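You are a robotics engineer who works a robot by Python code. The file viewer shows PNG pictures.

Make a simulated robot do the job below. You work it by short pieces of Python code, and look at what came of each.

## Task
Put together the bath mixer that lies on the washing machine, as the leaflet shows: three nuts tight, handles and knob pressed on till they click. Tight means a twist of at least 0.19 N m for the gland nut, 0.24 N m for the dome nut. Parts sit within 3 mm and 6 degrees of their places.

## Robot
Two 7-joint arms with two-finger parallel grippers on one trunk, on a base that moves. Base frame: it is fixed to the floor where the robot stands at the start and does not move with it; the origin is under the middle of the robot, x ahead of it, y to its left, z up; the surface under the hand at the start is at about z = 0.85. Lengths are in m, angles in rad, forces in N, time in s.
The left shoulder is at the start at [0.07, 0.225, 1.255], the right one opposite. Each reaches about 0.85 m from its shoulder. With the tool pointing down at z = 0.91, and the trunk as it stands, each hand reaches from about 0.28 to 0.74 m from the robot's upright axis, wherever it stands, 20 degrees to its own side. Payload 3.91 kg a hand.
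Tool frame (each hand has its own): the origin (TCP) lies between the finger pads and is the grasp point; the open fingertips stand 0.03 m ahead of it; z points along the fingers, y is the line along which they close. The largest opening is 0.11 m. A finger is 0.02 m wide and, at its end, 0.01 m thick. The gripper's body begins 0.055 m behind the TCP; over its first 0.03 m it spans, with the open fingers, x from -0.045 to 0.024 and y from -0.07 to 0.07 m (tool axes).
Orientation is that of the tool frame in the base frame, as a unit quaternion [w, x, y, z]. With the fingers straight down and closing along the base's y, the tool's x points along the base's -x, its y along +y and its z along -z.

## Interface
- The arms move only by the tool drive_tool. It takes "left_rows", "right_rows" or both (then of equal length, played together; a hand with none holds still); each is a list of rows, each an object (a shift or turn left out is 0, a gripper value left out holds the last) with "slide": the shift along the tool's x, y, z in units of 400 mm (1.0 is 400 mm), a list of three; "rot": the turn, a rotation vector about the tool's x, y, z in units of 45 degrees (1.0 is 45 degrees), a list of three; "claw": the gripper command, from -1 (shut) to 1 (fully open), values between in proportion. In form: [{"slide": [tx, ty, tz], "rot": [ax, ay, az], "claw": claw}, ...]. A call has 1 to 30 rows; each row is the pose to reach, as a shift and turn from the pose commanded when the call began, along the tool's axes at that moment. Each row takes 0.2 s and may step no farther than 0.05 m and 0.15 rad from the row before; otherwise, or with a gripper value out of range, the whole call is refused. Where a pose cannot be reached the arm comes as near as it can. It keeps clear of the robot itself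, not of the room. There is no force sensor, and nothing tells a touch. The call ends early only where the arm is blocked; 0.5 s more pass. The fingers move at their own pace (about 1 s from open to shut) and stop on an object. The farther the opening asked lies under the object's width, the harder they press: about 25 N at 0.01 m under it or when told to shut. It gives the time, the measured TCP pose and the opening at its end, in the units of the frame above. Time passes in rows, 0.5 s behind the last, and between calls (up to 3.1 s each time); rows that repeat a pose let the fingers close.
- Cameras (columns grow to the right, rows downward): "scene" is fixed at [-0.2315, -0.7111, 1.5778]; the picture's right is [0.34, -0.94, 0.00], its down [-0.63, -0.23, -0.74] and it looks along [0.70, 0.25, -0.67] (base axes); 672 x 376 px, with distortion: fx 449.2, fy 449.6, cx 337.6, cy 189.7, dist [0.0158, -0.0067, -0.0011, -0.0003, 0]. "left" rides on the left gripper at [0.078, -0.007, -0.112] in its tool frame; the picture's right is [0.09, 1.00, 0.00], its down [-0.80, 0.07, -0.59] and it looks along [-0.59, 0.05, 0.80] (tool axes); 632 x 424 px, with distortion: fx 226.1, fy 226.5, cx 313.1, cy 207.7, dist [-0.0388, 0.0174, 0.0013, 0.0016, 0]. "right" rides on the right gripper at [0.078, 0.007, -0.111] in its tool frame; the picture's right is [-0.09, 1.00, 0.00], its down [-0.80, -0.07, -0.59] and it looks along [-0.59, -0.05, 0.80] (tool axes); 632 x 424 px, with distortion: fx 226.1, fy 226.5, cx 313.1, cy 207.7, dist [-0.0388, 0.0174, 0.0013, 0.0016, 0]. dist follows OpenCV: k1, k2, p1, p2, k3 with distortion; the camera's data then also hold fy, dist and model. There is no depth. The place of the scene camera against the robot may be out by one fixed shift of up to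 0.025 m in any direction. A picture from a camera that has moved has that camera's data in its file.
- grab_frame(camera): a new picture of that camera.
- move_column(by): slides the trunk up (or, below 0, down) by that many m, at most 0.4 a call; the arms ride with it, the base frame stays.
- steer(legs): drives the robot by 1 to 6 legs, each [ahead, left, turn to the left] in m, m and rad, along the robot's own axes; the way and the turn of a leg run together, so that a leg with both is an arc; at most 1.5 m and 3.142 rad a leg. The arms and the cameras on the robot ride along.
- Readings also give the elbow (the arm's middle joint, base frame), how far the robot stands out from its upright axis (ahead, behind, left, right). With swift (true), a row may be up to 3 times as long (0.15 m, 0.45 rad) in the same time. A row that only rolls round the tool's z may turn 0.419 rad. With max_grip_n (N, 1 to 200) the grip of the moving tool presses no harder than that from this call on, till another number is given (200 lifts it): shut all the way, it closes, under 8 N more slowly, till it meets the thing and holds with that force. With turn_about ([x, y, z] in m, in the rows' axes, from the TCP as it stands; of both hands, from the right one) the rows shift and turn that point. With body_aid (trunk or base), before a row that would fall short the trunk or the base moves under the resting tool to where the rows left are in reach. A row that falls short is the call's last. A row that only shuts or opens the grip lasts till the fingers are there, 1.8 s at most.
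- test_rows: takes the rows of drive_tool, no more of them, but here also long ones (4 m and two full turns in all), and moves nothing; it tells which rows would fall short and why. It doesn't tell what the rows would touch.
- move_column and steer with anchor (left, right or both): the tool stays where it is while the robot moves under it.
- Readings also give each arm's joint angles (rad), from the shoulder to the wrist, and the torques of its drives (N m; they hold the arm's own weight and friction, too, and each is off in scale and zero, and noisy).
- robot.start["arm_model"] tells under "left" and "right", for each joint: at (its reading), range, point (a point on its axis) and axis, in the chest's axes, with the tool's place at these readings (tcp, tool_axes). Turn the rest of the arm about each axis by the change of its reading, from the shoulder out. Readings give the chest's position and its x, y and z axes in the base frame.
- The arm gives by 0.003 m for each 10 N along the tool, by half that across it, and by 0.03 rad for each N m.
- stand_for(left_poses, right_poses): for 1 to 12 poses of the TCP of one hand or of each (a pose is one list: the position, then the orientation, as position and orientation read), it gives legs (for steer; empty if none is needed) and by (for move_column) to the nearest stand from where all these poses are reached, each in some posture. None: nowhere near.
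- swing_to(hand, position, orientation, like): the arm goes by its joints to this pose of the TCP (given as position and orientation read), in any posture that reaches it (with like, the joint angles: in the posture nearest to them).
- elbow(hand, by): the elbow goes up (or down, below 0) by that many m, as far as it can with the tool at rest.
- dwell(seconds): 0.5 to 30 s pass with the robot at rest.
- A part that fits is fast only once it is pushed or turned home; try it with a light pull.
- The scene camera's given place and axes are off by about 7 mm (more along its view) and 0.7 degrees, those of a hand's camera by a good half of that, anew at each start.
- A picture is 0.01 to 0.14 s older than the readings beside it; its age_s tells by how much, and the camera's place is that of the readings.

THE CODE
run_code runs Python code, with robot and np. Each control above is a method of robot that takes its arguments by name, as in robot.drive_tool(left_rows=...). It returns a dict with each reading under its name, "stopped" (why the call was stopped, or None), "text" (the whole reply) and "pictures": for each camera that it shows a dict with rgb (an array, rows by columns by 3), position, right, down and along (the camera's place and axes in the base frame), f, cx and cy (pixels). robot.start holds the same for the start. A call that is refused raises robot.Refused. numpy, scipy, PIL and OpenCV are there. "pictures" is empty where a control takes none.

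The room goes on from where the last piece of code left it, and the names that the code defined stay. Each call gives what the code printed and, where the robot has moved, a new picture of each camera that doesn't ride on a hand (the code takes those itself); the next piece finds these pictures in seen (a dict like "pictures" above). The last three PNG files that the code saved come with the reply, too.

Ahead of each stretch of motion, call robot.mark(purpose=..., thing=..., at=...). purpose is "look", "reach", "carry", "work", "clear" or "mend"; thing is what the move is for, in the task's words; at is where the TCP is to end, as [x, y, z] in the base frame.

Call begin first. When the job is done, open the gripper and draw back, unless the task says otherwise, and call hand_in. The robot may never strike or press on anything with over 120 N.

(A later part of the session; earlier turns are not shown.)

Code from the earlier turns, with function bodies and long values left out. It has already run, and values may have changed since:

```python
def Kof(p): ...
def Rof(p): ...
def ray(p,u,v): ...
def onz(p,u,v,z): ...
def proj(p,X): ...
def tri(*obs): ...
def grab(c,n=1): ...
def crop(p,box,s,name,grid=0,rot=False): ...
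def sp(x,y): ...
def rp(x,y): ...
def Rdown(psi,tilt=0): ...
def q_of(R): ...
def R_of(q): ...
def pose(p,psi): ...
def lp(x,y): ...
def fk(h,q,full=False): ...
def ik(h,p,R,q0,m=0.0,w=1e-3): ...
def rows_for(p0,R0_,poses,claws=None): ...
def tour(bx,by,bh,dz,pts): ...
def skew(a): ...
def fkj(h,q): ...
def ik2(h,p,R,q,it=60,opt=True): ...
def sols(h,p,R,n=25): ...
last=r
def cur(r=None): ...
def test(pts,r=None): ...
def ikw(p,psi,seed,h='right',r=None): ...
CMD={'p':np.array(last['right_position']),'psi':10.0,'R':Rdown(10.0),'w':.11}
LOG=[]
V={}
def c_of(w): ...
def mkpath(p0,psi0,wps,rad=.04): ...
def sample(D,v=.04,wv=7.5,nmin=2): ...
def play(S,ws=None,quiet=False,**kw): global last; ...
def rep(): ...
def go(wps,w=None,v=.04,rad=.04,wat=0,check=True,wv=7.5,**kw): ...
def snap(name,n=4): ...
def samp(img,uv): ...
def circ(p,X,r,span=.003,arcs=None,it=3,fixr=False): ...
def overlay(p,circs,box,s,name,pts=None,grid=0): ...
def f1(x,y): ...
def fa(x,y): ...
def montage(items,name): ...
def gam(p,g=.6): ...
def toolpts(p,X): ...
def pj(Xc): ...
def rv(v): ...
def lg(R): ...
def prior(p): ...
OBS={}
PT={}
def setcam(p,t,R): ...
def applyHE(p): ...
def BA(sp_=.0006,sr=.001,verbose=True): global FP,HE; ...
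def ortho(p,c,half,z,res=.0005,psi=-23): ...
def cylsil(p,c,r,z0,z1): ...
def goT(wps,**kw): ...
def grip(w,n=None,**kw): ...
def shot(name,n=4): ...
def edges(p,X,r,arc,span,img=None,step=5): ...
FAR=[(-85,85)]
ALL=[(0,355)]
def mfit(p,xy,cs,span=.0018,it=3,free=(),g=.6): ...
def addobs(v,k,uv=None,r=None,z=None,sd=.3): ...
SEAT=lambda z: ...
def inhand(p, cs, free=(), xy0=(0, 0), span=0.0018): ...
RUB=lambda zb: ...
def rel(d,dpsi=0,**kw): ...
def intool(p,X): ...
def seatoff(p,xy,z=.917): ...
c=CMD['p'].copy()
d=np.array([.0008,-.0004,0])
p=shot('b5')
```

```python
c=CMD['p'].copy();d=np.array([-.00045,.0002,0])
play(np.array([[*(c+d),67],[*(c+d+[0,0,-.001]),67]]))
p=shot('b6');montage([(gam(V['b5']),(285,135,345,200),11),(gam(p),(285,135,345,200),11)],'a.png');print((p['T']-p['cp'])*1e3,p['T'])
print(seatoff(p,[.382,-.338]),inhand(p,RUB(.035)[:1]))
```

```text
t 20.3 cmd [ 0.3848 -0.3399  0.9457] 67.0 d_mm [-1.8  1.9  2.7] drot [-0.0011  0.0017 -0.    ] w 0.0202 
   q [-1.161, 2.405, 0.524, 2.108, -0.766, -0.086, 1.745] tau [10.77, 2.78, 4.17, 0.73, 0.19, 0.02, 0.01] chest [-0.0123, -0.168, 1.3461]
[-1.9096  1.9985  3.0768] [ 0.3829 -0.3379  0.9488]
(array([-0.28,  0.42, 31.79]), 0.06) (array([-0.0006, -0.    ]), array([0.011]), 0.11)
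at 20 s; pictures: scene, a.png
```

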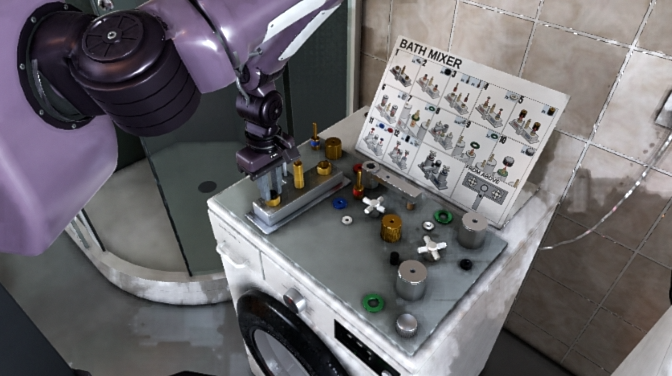

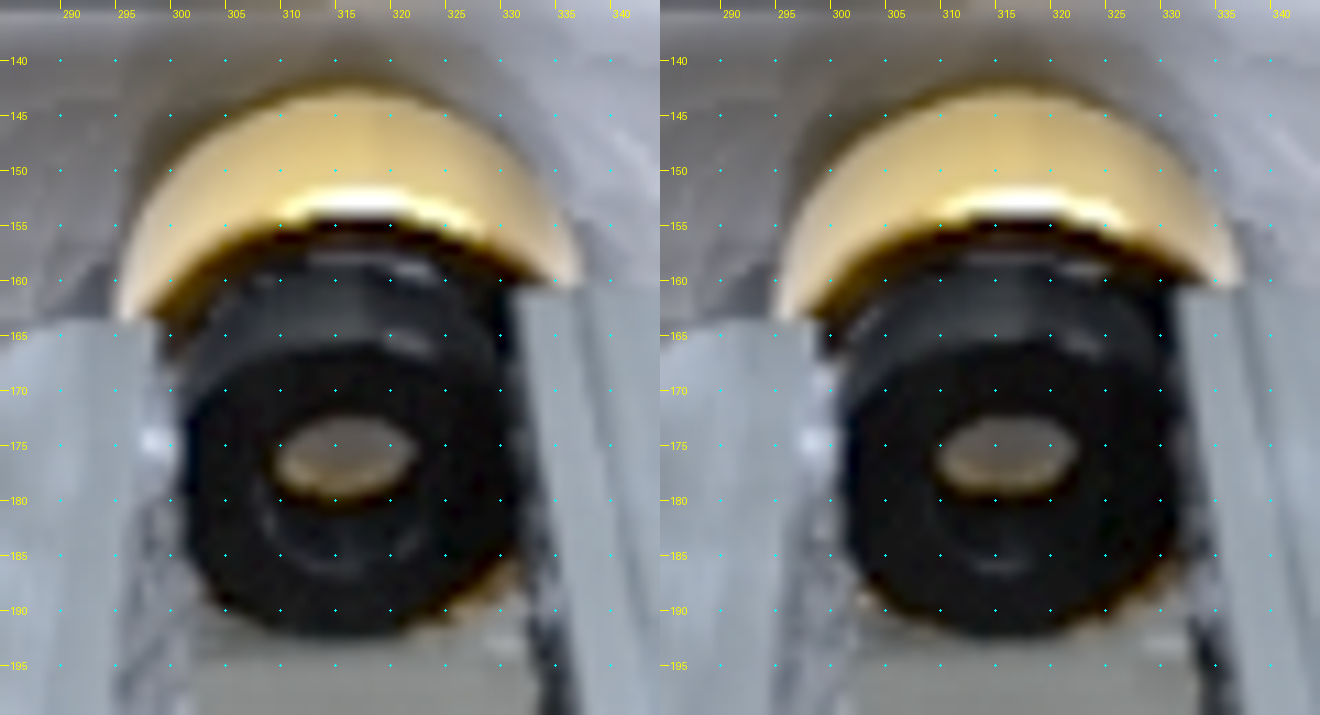

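```python
robot.mark(purpose='clear',thing='seat rubber',at=[.382,-.338,1.03])
c=CMD['p'].copy()
play(np.array([[*(c+[0,0,.0008]),67]]*3),[.034]*3,quiet=True)
go([[c[0],c[1],1.03,67]])
p=shot('b7');crop(gam(p),(265,100,365,200),11,'a.png',grid=10);print((p['T']-p['cp'])*1e3,p['T'])
```

```text
t 23.0 cmd [ 0.3848 -0.3399  1.03  ] 67.0 d_mm [-2.8  2.6  1. ] drot [ 0.0006  0.0028 -0.    ] w 0.0346 
   q [-0.887, 2.323, 0.55, 2.248, -0.929, 0.073, 1.792] tau [11.94, 4.35, 5.96, 0.05, -0.15, 0.12, 0.03] chest [-0.0121, -0.1681, 1.346]
[-2.4714  2.545   0.8688] [ 0.3823 -0.3373  1.0309]
at 23 s; pictures: scene, a.png
```

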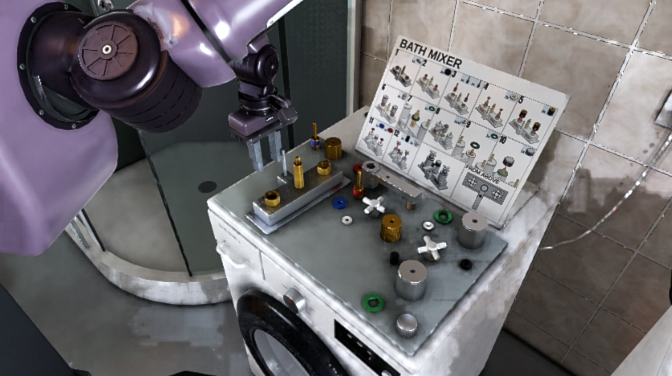

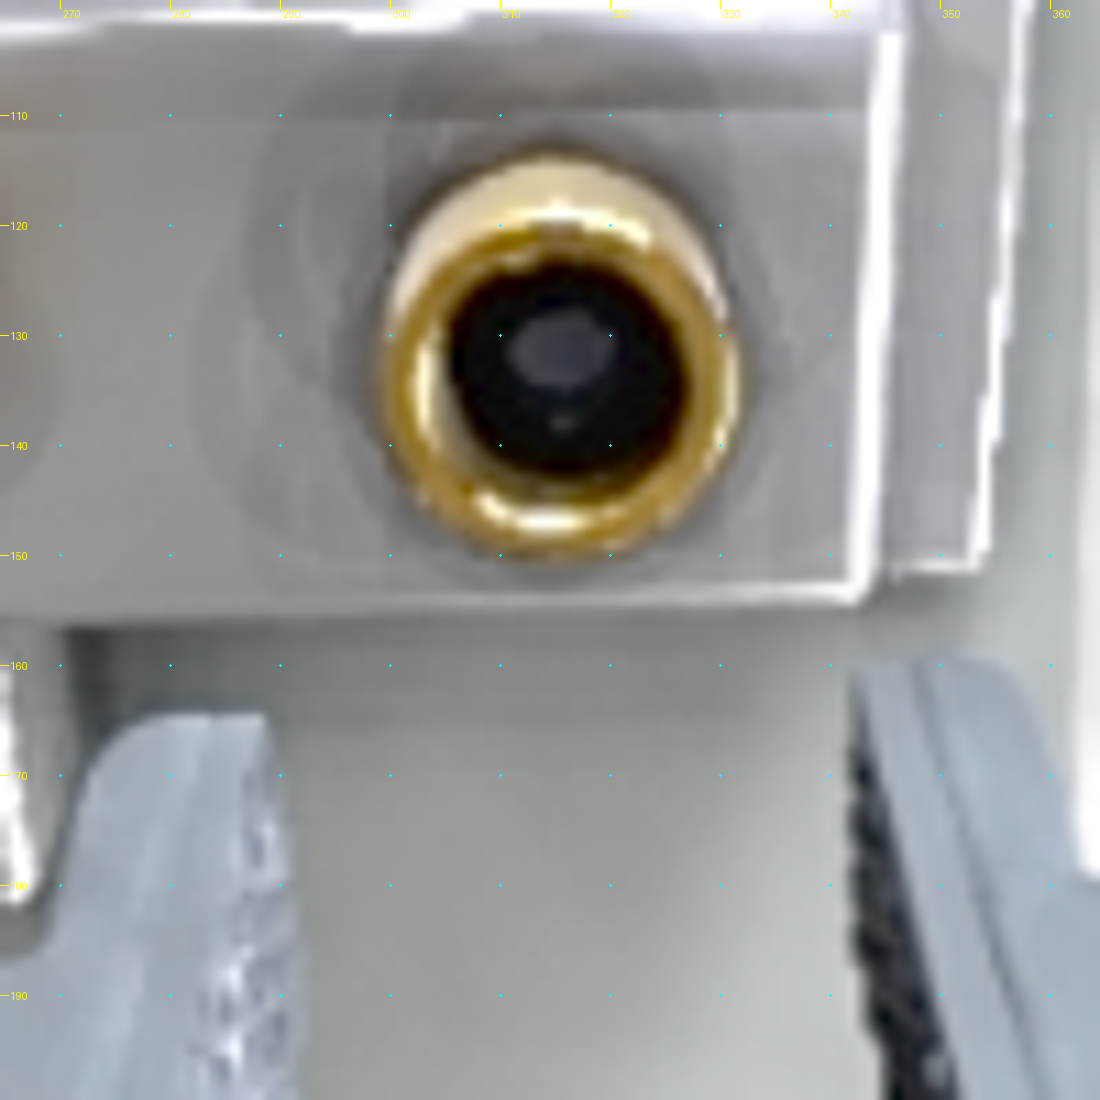

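```python
print(test([[.382,-.7555,1.0,67],[.382,-.7555,.894,67],[.382,-.7555,1.0,67],[.515,-.405,1.04,67],[.515,-.405,.947,67]]))
OFF=np.array([-.002,.002,.001])
robot.mark(purpose='reach',thing='second seat rubber',at=[.382,-.7555,.895])
goT([[.382,-.70,1.02,67],[.3824,-.7555,.93,67]],rad=.06)
p=shot('c1');crop(gam(p),(265,110,365,210),10,'b.png',grid=10);crop(p,(0,0,632,300),2.4,'a.png',grid=20);print((p['T']-p['cp'])*1e3,p['T'])
RUBW=[(.011,.871,[(-60,60)]),(.011,.861,[(130,230)]),(.005,.871,ALL)]
s,_,e=mfit(p,PT['rubB'],RUBW);print(s,e,intool(p,[*s,.866]))
```

```text
every row is in reach
t 27.0 cmd [ 0.3844 -0.7575  0.929 ] 67.0 d_mm [-2.4  3.2 -0.7] drot [ 0.0006  0.0028 -0.    ] w 0.0346 
   q [-0.175, 1.709, -0.597, 1.358, -0.831, 0.283, 0.442] tau [6.47, 18.53, 5.47, -1.77, -0.13, 0.04, -0.03] chest [-0.013, -0.1711, 1.3456]
[-2.0206  3.0644  0.1602] [ 0.3824 -0.7544  0.9292]
[ 0.3822 -0.7561] 0.26 [ 0.0016 -0.0006  0.0632]
at 27 s; pictures: scene, b.png, a.png
```

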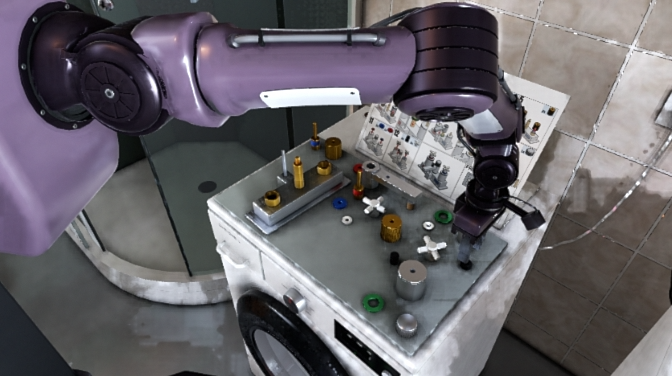

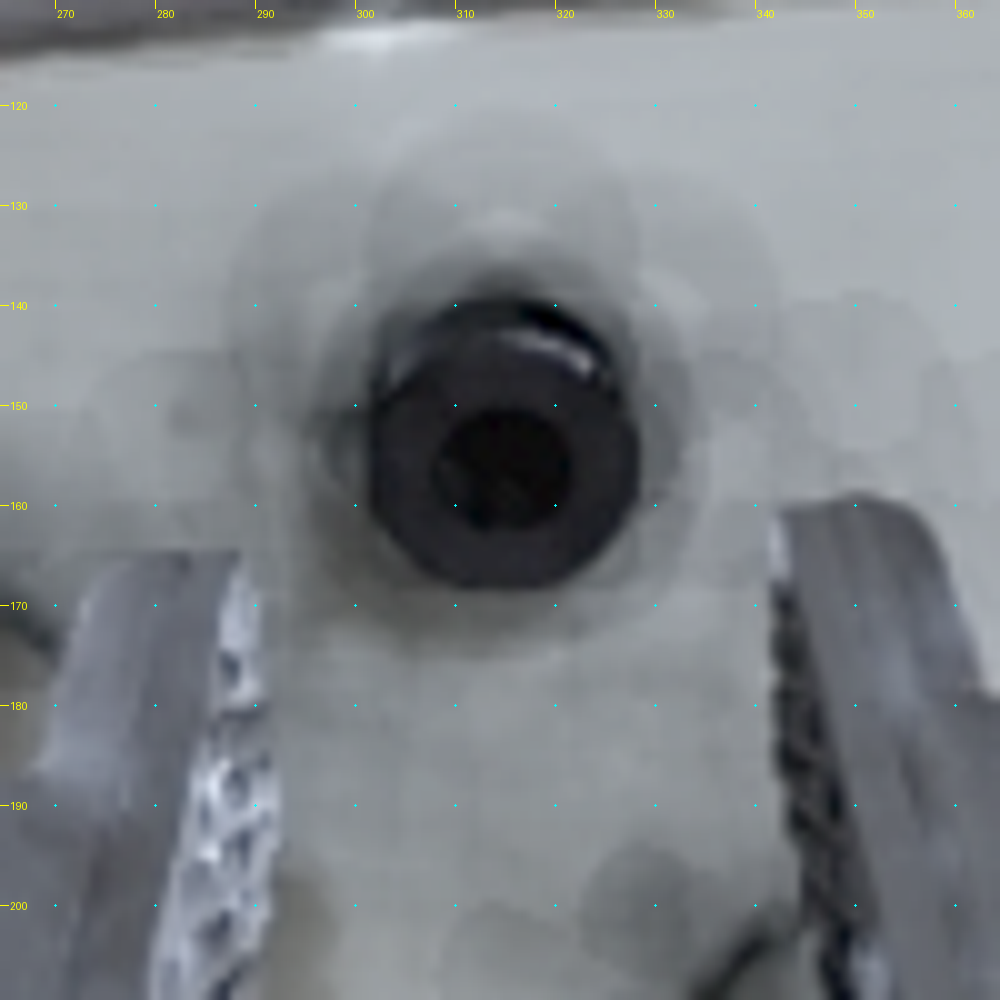

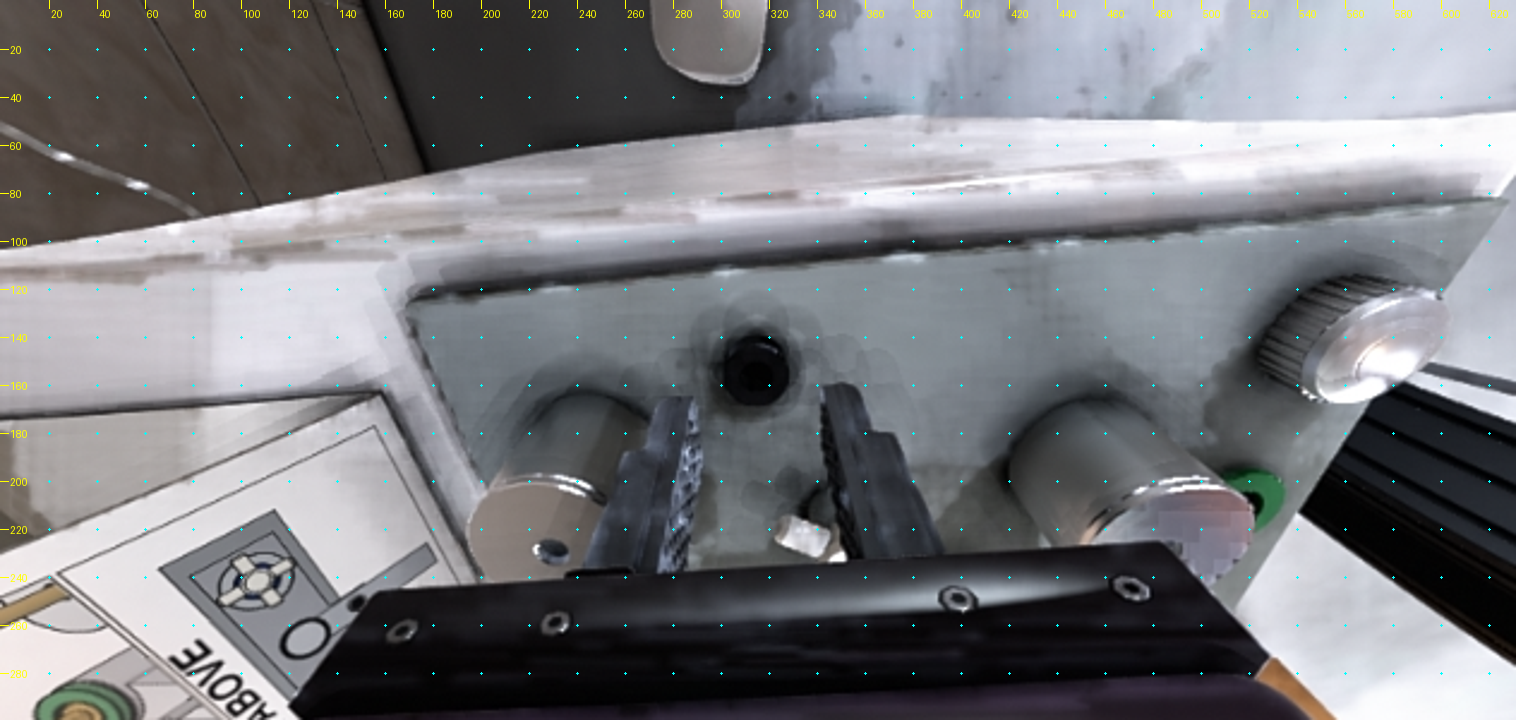

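```python
d=s-p['T'][:2]
go([[CMD['p'][0]+d[0],CMD['p'][1]+d[1],.8948,67]],v=.02)
grip(0,12)
if .018<last['right_width']<.024:
    robot.mark(purpose='carry',thing='second seat rubber',at=[.5155,-.405,.95])
    goT([[.3824,-.7555,1.02,67],[.5155,-.405,1.02,67],[.5155,-.405,.960,67]],rad=.06)
    p=shot('c2');crop(gam(p),(265,120,365,210),10,'b.png',grid=10);crop(p,(0,0,632,300),2.4,'a.png',grid=20);print((p['T']-p['cp'])*1e3,p['T'])
    print(seatoff(p,[.5155,-.405]),inhand(p,RUB(.035)[:1]),inhand(p,RUB(.035)[1:]))
```

```text
t 28.1 cmd [ 0.3842 -0.7592  0.8948] 67.0 d_mm [-1.8  2.1 -0.1] drot [0.0006 0.0028 0.0028] w 0.0346 
   q [-0.175, 1.543, -0.483, 1.236, -0.932, 0.175, 0.304] tau [6.32, 18.38, 6.01, -1.06, -0.04, -0.06, 0.01] chest [-0.0129, -0.1712, 1.3457]
t 29.5 cmd [ 0.3842 -0.7592  0.8948] 67.0 d_mm [-1.9  2.   0.3] drot [0.0022 0.0039 0.0028] w 0.0207 
   q [-0.176, 1.545, -0.485, 1.237, -0.93, 0.178, 0.304] tau [6.31, 17.81, 6.07, -1.14, -0.15, -0.03, -0.03] chest [-0.0129, -0.1713, 1.3456]
t 33.8 cmd [ 0.5175 -0.407   0.959 ] 67.0 d_mm [-2.9  1.5  1.1] drot [0.0033 0.0022 0.0028] w 0.0207 
   q [-1.145, 2.41, 0.48, 1.674, -0.752, 0.239, 1.442] tau [15.61, 3.73, 5.18, -1.65, -0.02, 0.04, -0.06] chest [-0.0124, -0.1701, 1.3434]
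[-2.2427  2.032   0.9225] [ 0.5153 -0.405   0.9599]
(array([-1.17, -1.24, 42.92]), 0.08) (array([0.001 , 0.0001]), array([0.011]), 0.03) (array([0.0002, 0.0001]), array([0.011]), 0.04)
at 34 s; pictures: scene, b.png, a.png
```

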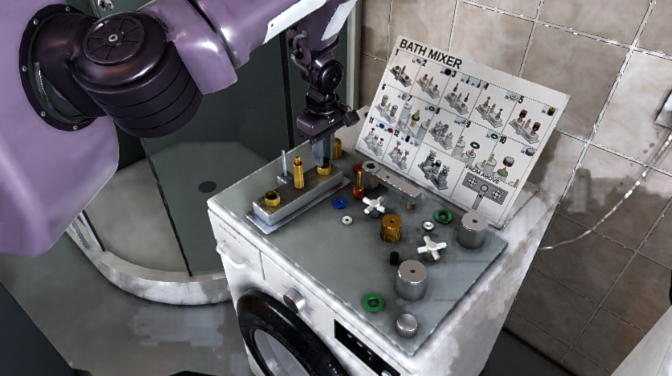

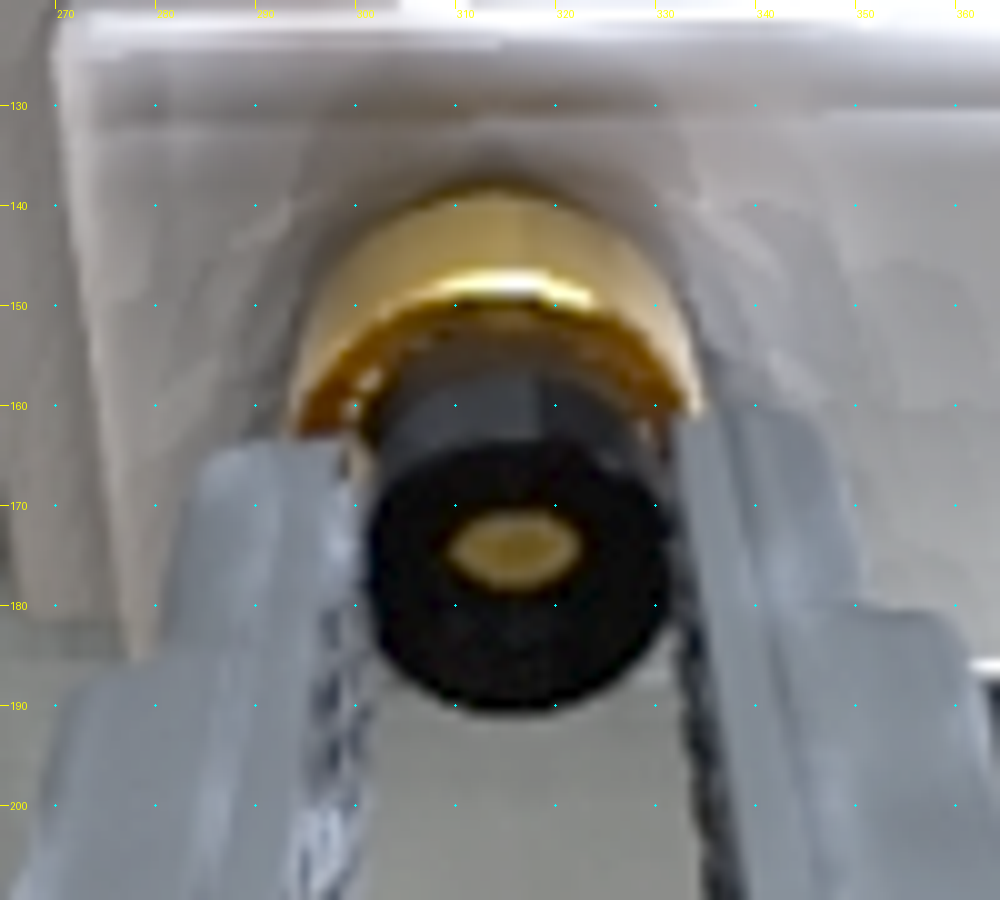

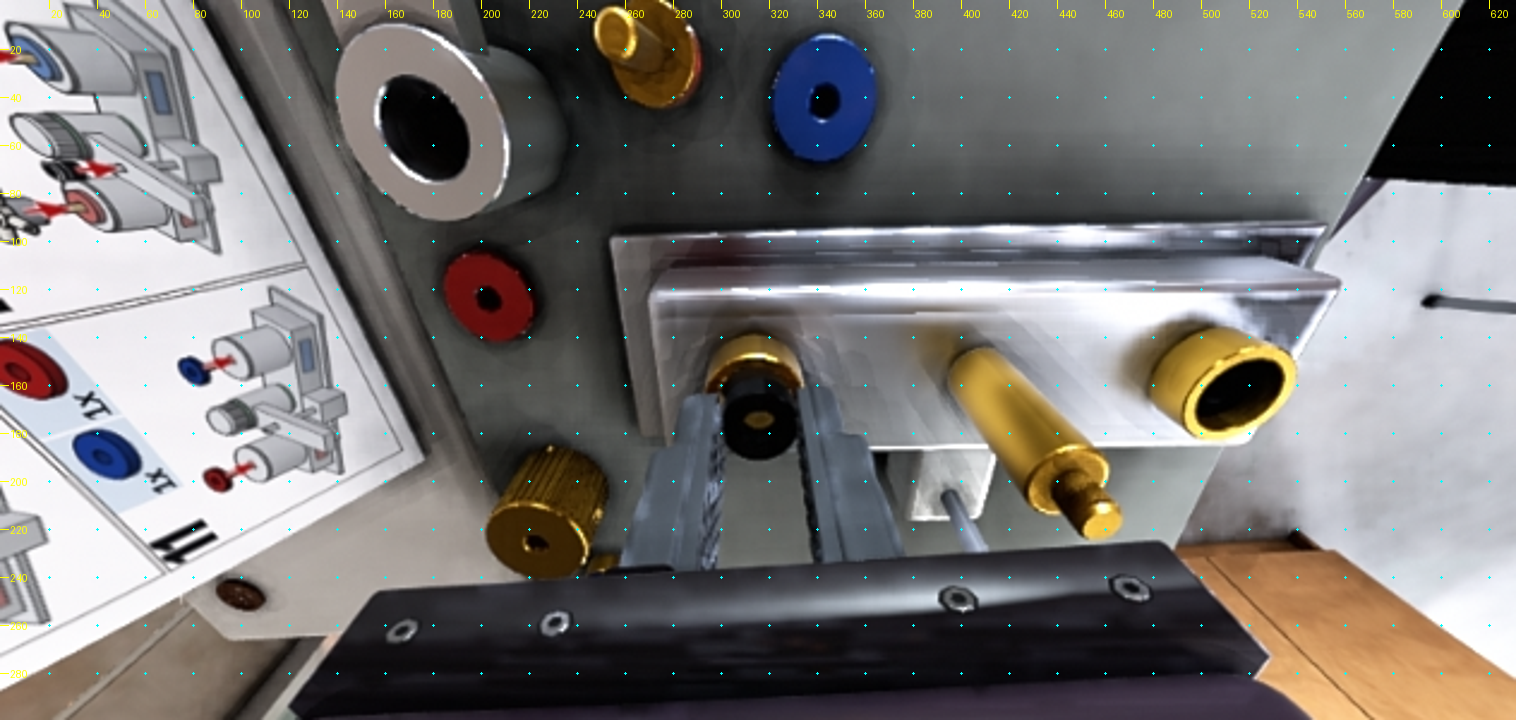

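```python
def addfit(v,k,xy,z,cs,sd=.25,free=(),span=.0018,pr=True):
    s,rs,e=mfit(V[v],xy,cs,free=free,span=span);OBS.setdefault(v,{})[k]=(*proj(V[v],[*s,z])[0],sd)
    if pr: print(v,k,s,rs,e)
    return s
SN=np.array([.3818,-.338]);SF=np.array([.516,-.405]);PC=(SN+SF)/2;ZB=.900
for v in ['b2','b3','b7','c2','b1']:
    if v!='b1': addfit(v,'footN',SN,ZB,[(.0161,ZB,[(115,245)])])
    addfit(v,'footF',SF,ZB,[(.0161,ZB,[(115,245)])])
    addfit(v,'footP',PC,ZB,[(.0102,ZB,[(110,250)])])
    if v in('b7','c2'): addfit(v,'seatN',SN,.917,[(.016,.917,FAR)])
    if v in('b3','b7'): addfit(v,'seatF',SF,.917,[(.016,.917,FAR)])
    addfit(v,'red',PT['red'],.866,[(.0157,.866,[(-80,80)])])
    if v!='b3': addfit(v,'blue',PT['blue'],.866,[(.0157,.866,[(-80,80)])])
for k in ['red','blue']:
    for v in ['R0','R1','a1']:
        if k in OBS[v]: OBS[v][k]=(*OBS[v][k][:2],.7)
montage([(V['c2'],(425,180,475,230),10),(V['b3'],(160,185,210,235),10),(V['b7'],(195,140,245,190),10)],'a.png')
montage([(V['c2'],(245,90,285,130),9),(V['c2'],(525,85,565,125),9),(V['b3'],(75,95,115,135),9),(V['b3'],(345,85,385,125),9)],'b.png')
```

```text
b2 footN [ 0.3814 -0.338 ] [0.0161] 0.04
b2 footF [ 0.516  -0.4051] [0.0161] 0.09
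b2 footP [ 0.4483 -0.3717] [0.0102] 0.1
b2 red [ 0.5941 -0.4671] [0.0157] 0.05
b2 blue [ 0.4605 -0.4633] [0.0157] 0.13
b3 footN [ 0.3825 -0.3382] [0.0161] 0.03
b3 footF [ 0.5173 -0.4054] [0.0161] 0.09
b3 footP [ 0.4495 -0.3719] [0.0102] 0.09
b3 seatF [ 0.5163 -0.4048] [0.016] 0.1
b3 red [ 0.5951 -0.4675] [0.0157] 0.07
b7 footN [ 0.3817 -0.3375] [0.0161] 0.06
b7 footF [ 0.5161 -0.4046] [0.0161] 0.1
b7 footP [ 0.4486 -0.371 ] [0.0102] 0.09
b7 seatN [ 0.3819 -0.3388] [0.016] 0.2
b7 seatF [ 0.5152 -0.4041] [0.016] 0.08
b7 red [ 0.5942 -0.4666] [0.0157] 0.14
b7 blue [ 0.4607 -0.4629] [0.0157] 0.13
c2 footN [ 0.3828 -0.3368] [0.0161] 0.27
c2 footF [ 0.5167 -0.4043] [0.0161] 0.06
c2 footP [ 0.4491 -0.3711] [0.0102] 0.1
c2 seatN [ 0.3812 -0.3372] [0.016] 0.13
c2 red [ 0.5954 -0.4667] [0.0157] 0.17
c2 blue [ 0.461 -0.463] [0.0157] 0.16
b1 footF [ 0.5169 -0.4049] [0.0161] 0.07
b1 footP [ 0.449  -0.3714] [0.0102] 0.06
b1 red [ 0.5949 -0.4674] [0.0157] 0.1
b1 blue [ 0.4613 -0.463 ] [0.0157] 0.11
at 34 s; pictures: a.png, b.png
```

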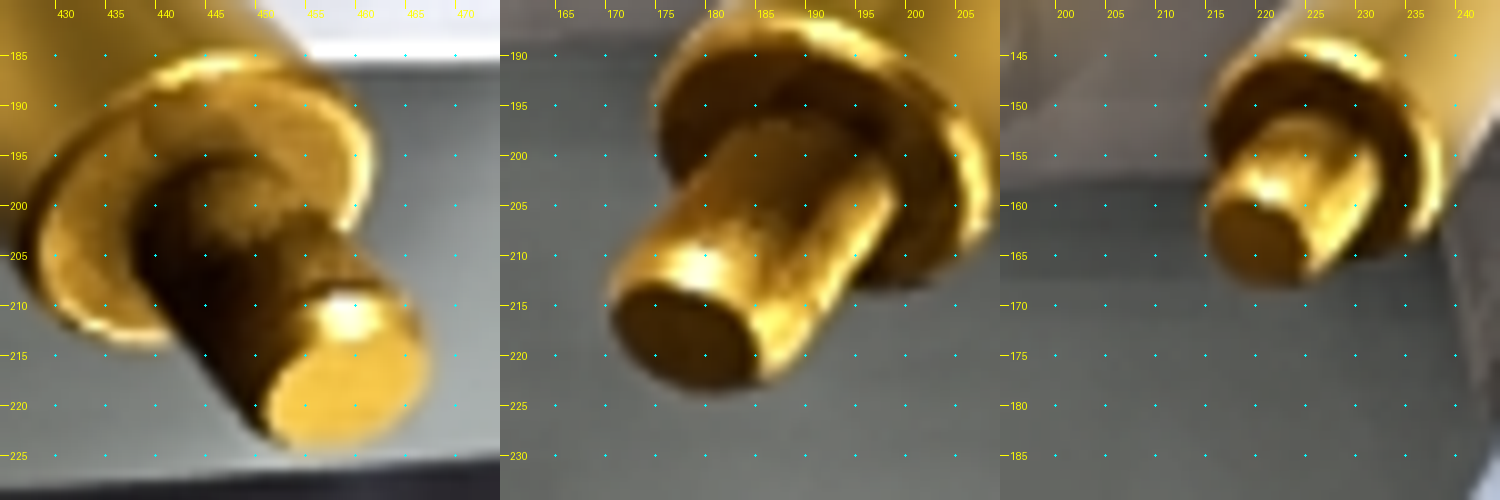

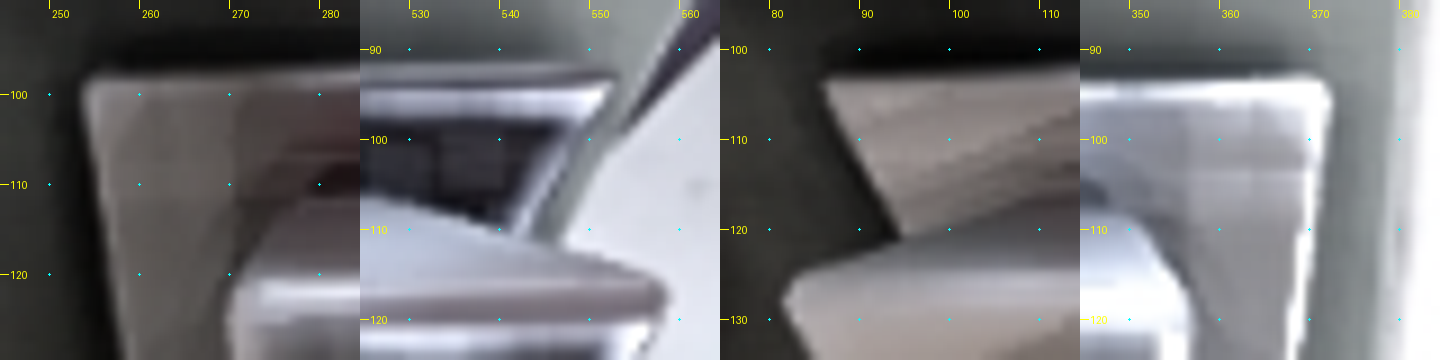

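```python
for v,k,uv in [('c2','posttop',(459.1,218.7)),('b3','posttop',(177.9,218.1)),('b7','posttop',(220.4,163.8)),('c2','plFR',(254,98.3)),('c2','plNR',(552,93.5)),('b3','plFR',(86,103.5)),('b3','plNR',(372,93.5)),('c2','stemRtop',fa(614,31)),('c2','glandB',fa(536,542)),('b3','glandB',(80,226.2))]: addobs(v,k,uv,sd=.4 if k=='posttop' else .7)
addfit('c1','rubB',PT['rubB'],.866,RUBW,sd=.4);addobs('c1','coverB',fa(551,551),sd=.7)
BA()
for v in ['b3','b4','b5','b6','c2']:
    if v not in OBS: applyHE(V[v])
    print(v,seatoff(V[v],SF if v=='c2' else SN),V[v]['T'])
print(inhand(V['c2'],RUB(.035)[:1]),inhand(V['c2'],RUB(.035)[1:]),inhand(V['b6'],RUB(.035)[:1]))
```

```text
c1 rubB [ 0.3822 -0.7561] [0.011 0.011 0.005] 0.26
HE [-0.004  -0.0023  0.0005  0.0008  0.0082 -0.0013] sd [0.0005 0.0003 0.0007 0.0015 0.0016 0.0013] FP [0.0008 0.0097 0.03  ] fing rms 0.64
R0 dv [ 0.2  0.3  0.4  0.4 -0.1 -0.1] rms 0.59 T-cmd  
R1 dv [ 0.   0.2  0.1  0.1 -0.   0.6] rms 0.59 T-cmd [ 0.  -0.3  0. ] [1.2 2.6 1.3]
a1 dv [ 0.  -0.2 -0.  -0.2 -0.  -0.9] rms 0.42 T-cmd [-0.3  2.   1.7] [-3.4  5.6  1.3]
a2 dv [-0.2  0.4  0.2  0.1  0.2 -0. ] rms 0.23 T-cmd [-2.1  1.8  0.2] [0.1 3.7 0.7]
b1 dv [-0.6 -0.1  0.1  0.   0.8 -0.2] rms 1.06 T-cmd [-2.5  1.   1.2] [1.1 5.2 2.8]
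b2 dv [ 0.8 -0.2  0.1 -0.4 -0.2  0.1] rms 0.77 T-cmd [-2.7  2.4  0.8] [-1.4  5.   0.8]
a3 dv [ 0.3 -0.5 -0.5 -0.1 -0.1  0. ] rms 0.08 T-cmd [-1.1  1.9  1.6] [ 3.  -0.9  0.3]
b3 dv [-0.4  0.4 -0.4  0.1 -0.3 -0.3] rms 0.48 T-cmd [-2.1  2.3  1.2] [-0.9  5.2  2. ]
b7 dv [ 0.  -0.4  0.4  0.1 -0.1 -0.3] rms 0.68 T-cmd [-2.5  2.2  1.2] [0.9 3.1 0.4]
c2 dv [-0.3 -0.4 -0.4 -0.2 -0.4  0.9] rms 0.64 T-cmd [-2.6  1.6  0.5] [3.5 2.6 3.4]
c1 dv [ 0.2  0.4  0.   0.  -0.   0. ] rms 0.3 T-cmd [-1.9  3.5  0.2] [0.6 3.1 0.2]
   bdNR [ 0.3416 -0.3501  0.898 ] [0.5 0.9 2.8]
   blue [ 0.461  -0.4633  0.8662] [0.5 0.5 1.1]
   coverA [ 0.2892 -0.6647  0.9169] [0.4 0.4 1. ]
   coverB [ 0.4536 -0.7532  0.9171] [0.8 0.6 1.3]
   crossA [ 0.3811 -0.6843  0.896 ] [0.9 0.7 2. ]
   crossB [ 0.4592 -0.5443  0.8908] [2.8 1.2 5.2]
   footF [ 0.5163 -0.405   0.9004] [0.6 0.5 1.1]
   footN [ 0.3823 -0.3374  0.8988] [0.4 0.5 1.1]
   footP [ 0.449  -0.3715  0.8997] [0.4 0.5 1.1]
   glandB [ 0.6279 -0.3856  0.9018] [1.6 0.7 1.6]
   greenA [ 0.2358 -0.6098  0.8648] [0.4 0.5 1. ]
   greenB [ 0.4992 -0.6899  0.8646] [1.4 0.7 2.4]
   pintop [ 0.4712 -0.3269  0.9703] [6.1 3.5 7.9]
   plFR [ 0.5429 -0.4623  0.8636] [1.  0.6 1.6]
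   plNR [ 0.3205 -0.3514  0.864 ] [0.5 0.6 1.3]
   posttop [ 0.4488 -0.3717  0.9792] [0.4 0.5 0.9]
   red [ 0.5953 -0.4673  0.8655] [0.9 0.6 1.3]
   rubA [ 0.3447 -0.7417  0.8673] [0.6 0.5 1.3]
   rubB [ 0.3824 -0.7558  0.8665] [0.5 0.5 1.3]
   seatF [ 0.5156 -0.4046  0.9169] [1.  0.5 1.4]
   seatN [ 0.3816 -0.3386  0.9172] [0.4 0.5 1. ]
   spouthole [ 0.5354 -0.5525  0.9082] [2.5 1.3 3.3]
   stemRtop [ 0.4995 -0.4952  0.9364] [0.6 0.5 1.2]
   washA [ 0.4173 -0.4959  0.8654] [0.5 0.5 1.2]
   washB [ 0.4609 -0.6652  0.867 ] [1.1 0.6 2.2]
b3 (array([-0.42, -0.53, 46.4 ]), 0.05) [ 0.3817 -0.3379  0.9634]
b4 (array([ 0.65, -0.7 , 33.65]), 0.04) [ 0.3819 -0.336   0.9507]
b5 (array([-0.24,  0.54, 31.54]), 0.08) [ 0.383  -0.3383  0.9485]
b6 (array([-0.31,  0.42, 31.79]), 0.06) [ 0.3829 -0.3379  0.9488]
c2 (array([-1.05, -1.26, 42.48]), 0.08) [ 0.5149 -0.4054  0.9595]
(array([0.001 , 0.0001]), array([0.011]), 0.03) (array([0.0002, 0.0001]), array([0.011]), 0.04) (array([-0.0006,  0.    ]), array([0.011]), 0.11)
at 34 s; pictures: none, as the robot has not moved
```

```python
def nudge(dxy,dz,n=3,ws=None,**kw):
    d=CMD['R']@np.array([dxy[0],dxy[1],0])*1e-3;c=CMD['p'].copy()
    S=[[*(c+d+[0,0,dz*f]),CMD['psi']] for f in np.r_[.15,np.linspace(.15,1,n+1)[1:]]]
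    return play(np.array(S),ws,**kw)
nudge([-1.65,-1.36],-.0102)
p=shot('c3');montage([(gam(V['c2']),(285,135,345,200),11),(gam(p),(285,135,345,200),11)],'a.png');print((p['T']-p['cp'])*1e3,p['T'])
print(seatoff(p,SF),inhand(p,RUB(.035)[:1]))
```

```text
t 34.9 cmd [ 0.5194 -0.406   0.9488] 67.0 d_mm [-3.3  1.3  2.3] drot [0.0044 0.0005 0.0028] w 0.0206 
   q [-1.148, 2.471, 0.41, 1.655, -0.663, 0.258, 1.487] tau [14.26, 3.68, 4.91, -1.13, 0.43, 0.29, 0.01] chest [-0.0128, -0.1701, 1.3457]
[-2.388   0.6451  2.8954] [ 0.517  -0.4054  0.9517]
(array([ 0.19,  0.86, 34.7 ]), 0.04) (array([0.0002, 0.0004]), array([0.011]), 0.11)
at 35 s; pictures: scene, a.png
```

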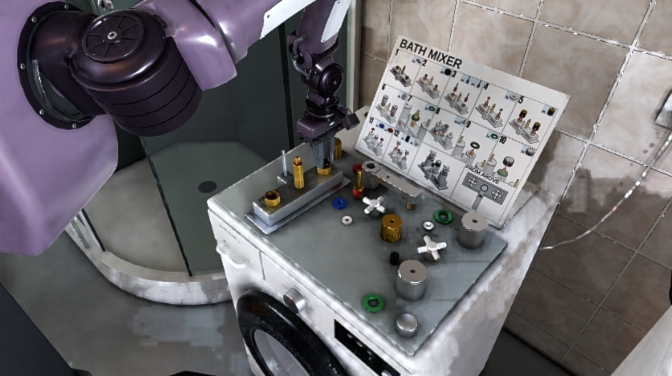

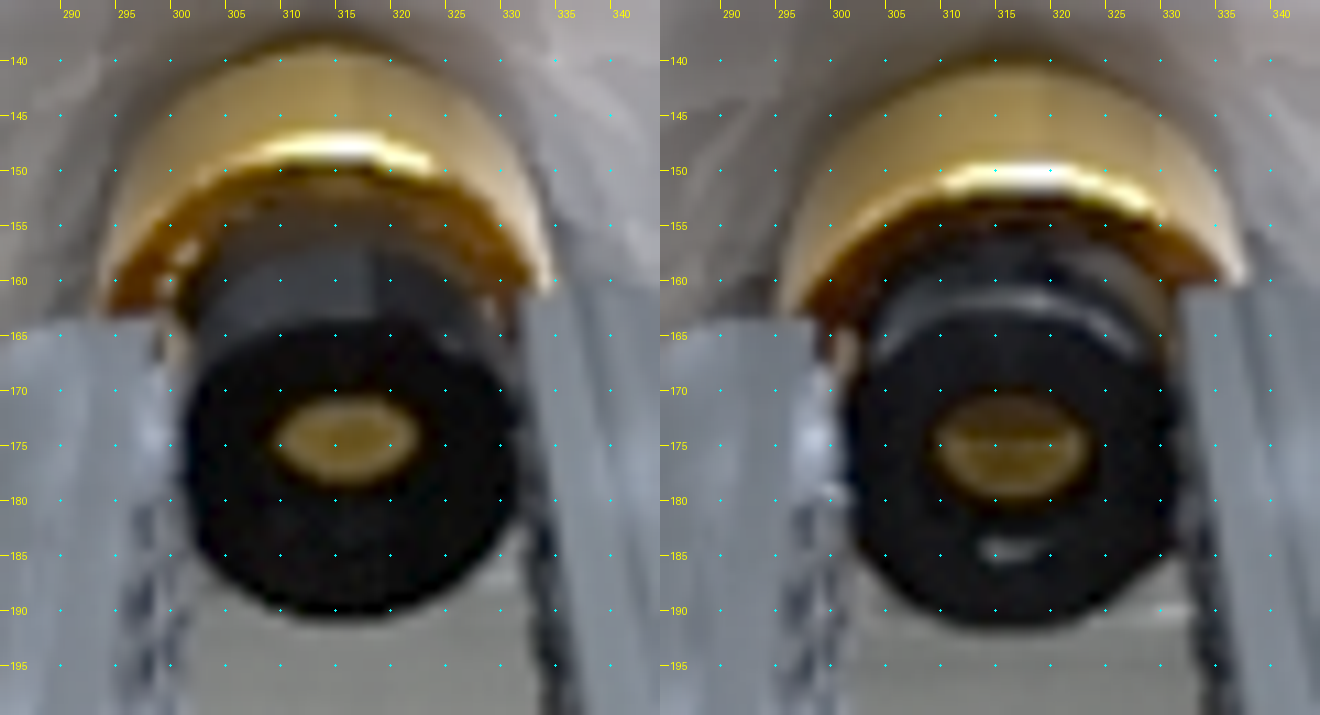

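```python
c=CMD['p'].copy();d=CMD['R']@np.array([.5,.6,0])*1e-3
play(np.array([[*(c+d+[0,0,.002]),67],[*(c+d+[0,0,.002]),67],[*(c+d+[0,0,.0005]),67],[*(c+d+[0,0,-.0008]),67]]))
p=shot('c4');montage([(gam(V['c3']),(285,135,345,200),11),(gam(p),(285,135,345,200),11)],'a.png');print((p['T']-p['cp'])*1e3,p['T'])
print(seatoff(p,SF),inhand(p,RUB(.035)[:1]))
```

```text
t 35.8 cmd [ 0.5186 -0.4062  0.948 ] 67.0 d_mm [-2.9  1.4  3.5] drot [ 0.0028 -0.0006  0.0028] w 0.0206 
   q [-1.148, 2.471, 0.41, 1.658, -0.663, 0.255, 1.487] tau [12.72, 3.93, 4.91, -0.34, 0.51, 0.34, -0.02] chest [-0.013, -0.1699, 1.3457]
[-2.0508  1.7952  3.1384] [ 0.5166 -0.4044  0.9511]
(array([ 0.3 ,  0.06, 34.14]), 0.05) (array([0.0001, 0.0001]), array([0.011]), 0.11)
at 36 s; pictures: scene, a.png
```

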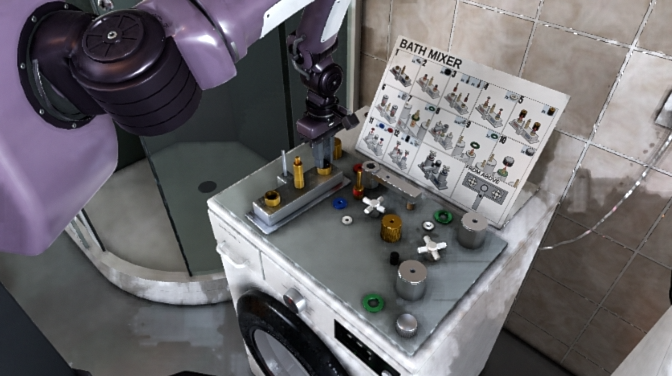

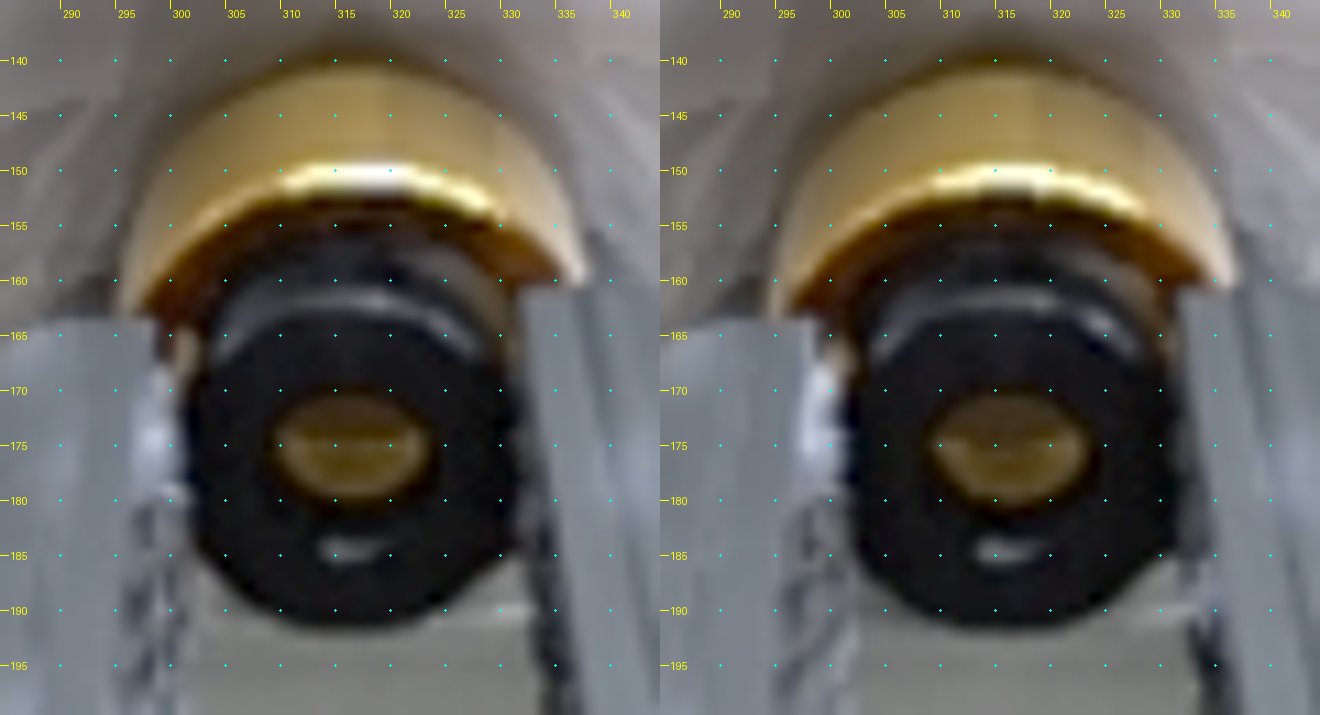

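```python
c=CMD['p'].copy();d=CMD['R']@np.array([1.5,0,0])*1e-3
play(np.array([[*(c+d*.5+[0,0,.003]),67],[*(c+d+[0,0,.003]),67],[*(c+d+[0,0,.0015]),67],[*(c+d),67]]))
p=shot('c5');montage([(gam(V['c4']),(285,135,345,200),11),(gam(p),(285,135,345,200),11)],'a.png');print((p['T']-p['cp'])*1e3,p['T'])
print(seatoff(p,SF),inhand(p,RUB(.035)[:1]))
```

```text
t 36.7 cmd [ 0.5181 -0.4076  0.948 ] 67.0 d_mm [-2.6  2.5  3.3] drot [ 0.0028 -0.0006  0.0028] w 0.0203 
   q [-1.147, 2.466, 0.408, 1.662, -0.661, 0.253, 1.485] tau [12.94, 2.44, 3.7, -0.73, -0.13, 0.27, -0.08] chest [-0.0112, -0.1678, 1.3449]
[-1.5386  2.6505  2.7958] [ 0.5165 -0.405   0.9508]
(array([ 0.08,  0.03, 33.8 ]), 0.07) (array([-0.0001,  0.0003]), array([0.011]), 0.09)
at 37 s; pictures: scene, a.png
```

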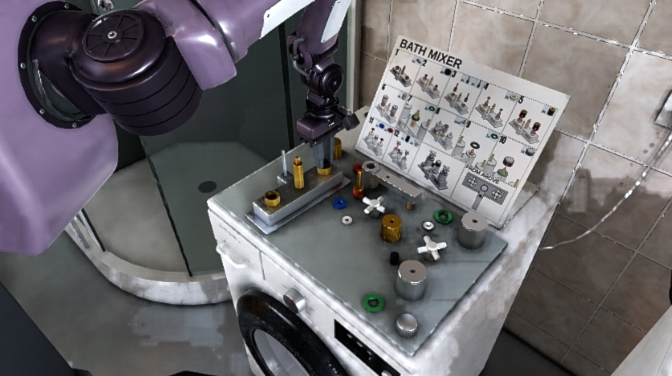

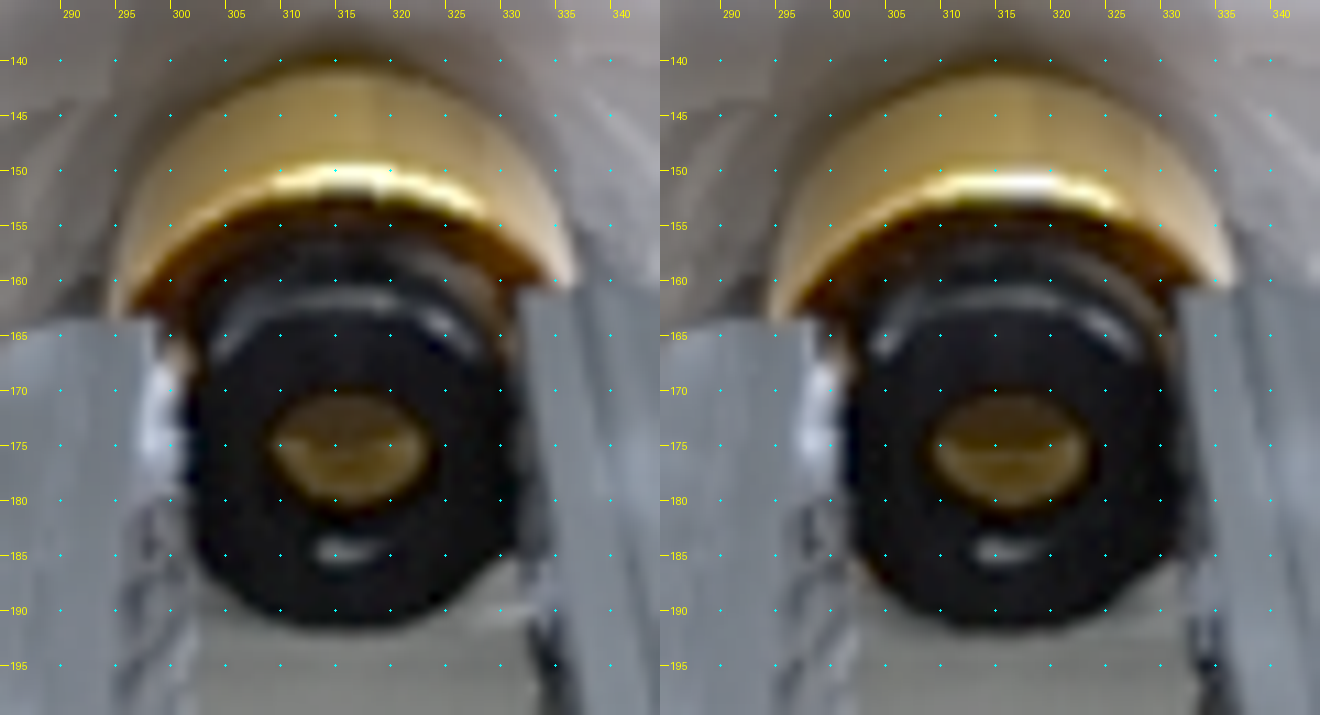

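```python
robot.mark(purpose='mend',thing='second seat rubber',at=[.516,-.405,.956])
c=CMD['p'].copy()
play(np.array([[*(c+[0,0,.004]),67],[*(c+[0,0,.007]),67]]))
p=shot('c6');montage([(gam(V['c5']),(285,135,345,200),11),(gam(p),(285,135,345,200),11)],'a.png');print((p['T']-p['cp'])*1e3,p['T'])
print(seatoff(p,SF),inhand(p,RUB(.035)[:1]))
```

```text
t 37.6 cmd [ 0.5181 -0.4076  0.955 ] 67.0 d_mm [-3.6  2.2  1.6] drot [0.0022 0.0039 0.0028] w 0.0203 
   q [-1.131, 2.463, 0.407, 1.672, -0.672, 0.26, 1.484] tau [16.43, 2.81, 4.65, -2.19, -0.07, 0.09, -0.07] chest [-0.0115, -0.1677, 1.3448]
[-2.9312  1.7817  1.7893] [ 0.5151 -0.4058  0.9568]
(array([-0.85, -1.61, 39.78]), 0.05) (array([0.0001, 0.0001]), array([0.011]), 0.07)
at 38 s; pictures: scene, a.png
```

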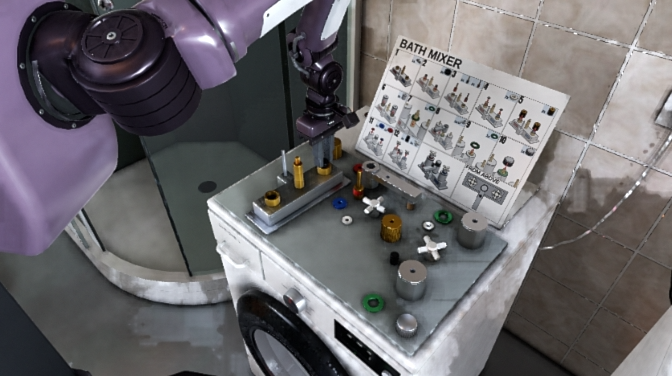

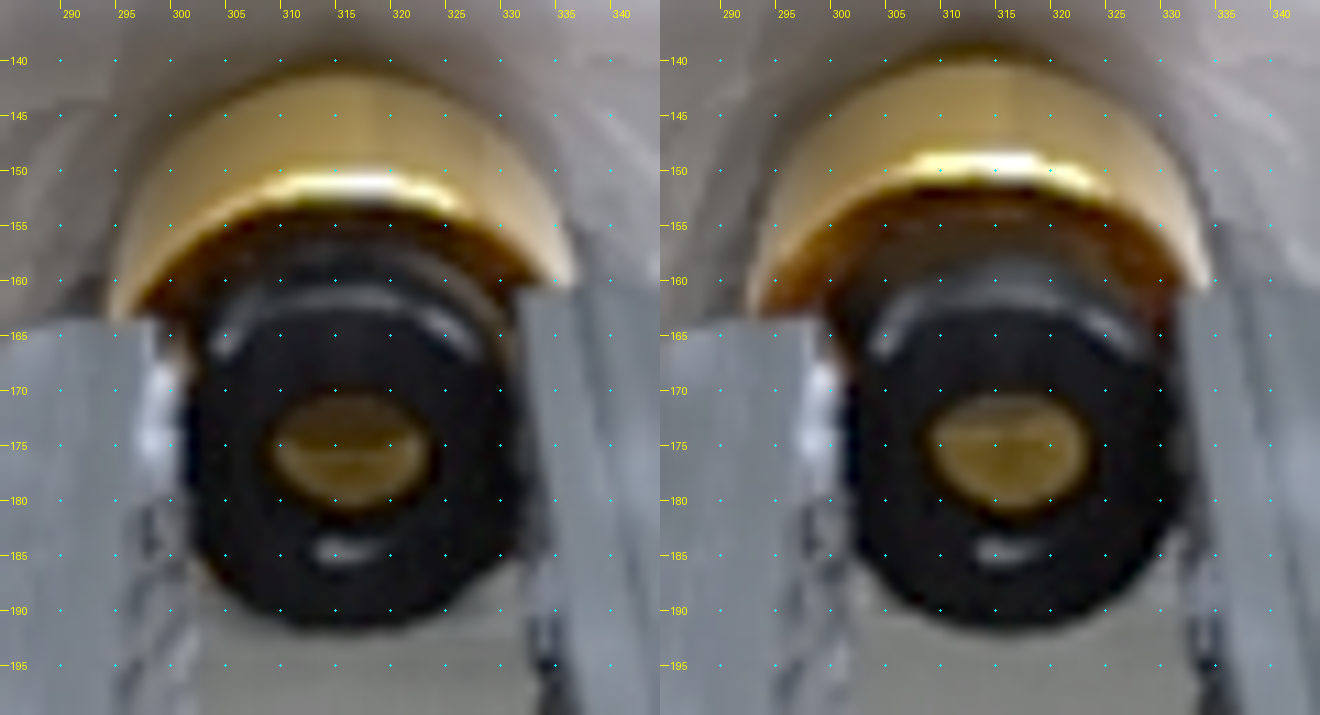

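```python
robot.mark(purpose='carry',thing='second seat rubber',at=[.516,-.405,.949])
nudge([.1,-.45],-.0072)
p=shot('c7');montage([(gam(V['c5']),(285,135,345,200),11),(gam(p),(285,135,345,200),11)],'a.png');print((p['T']-p['cp'])*1e3,p['T'])
print(seatoff(p,SF),inhand(p,RUB(.035)[:1]))
```

```text
t 38.7 cmd [ 0.5184 -0.4079  0.9478] 67.0 d_mm [-3.1  3.   3.9] drot [0.0022 0.0039 0.0028] w 0.0203 
   q [-1.148, 2.468, 0.408, 1.656, -0.665, 0.26, 1.482] tau [12.7, 3.03, 3.93, -1.32, 0.3, -0.02, -0.04] chest [-0.0132, -0.1698, 1.3458]
[-3.0897  1.8261  4.0599] [ 0.5153 -0.4061  0.9519]
(array([-1.14, -0.43, 34.86]), 0.06) (array([-0.0002,  0.0002]), array([0.011]), 0.12)
at 39 s; pictures: scene, a.png
```

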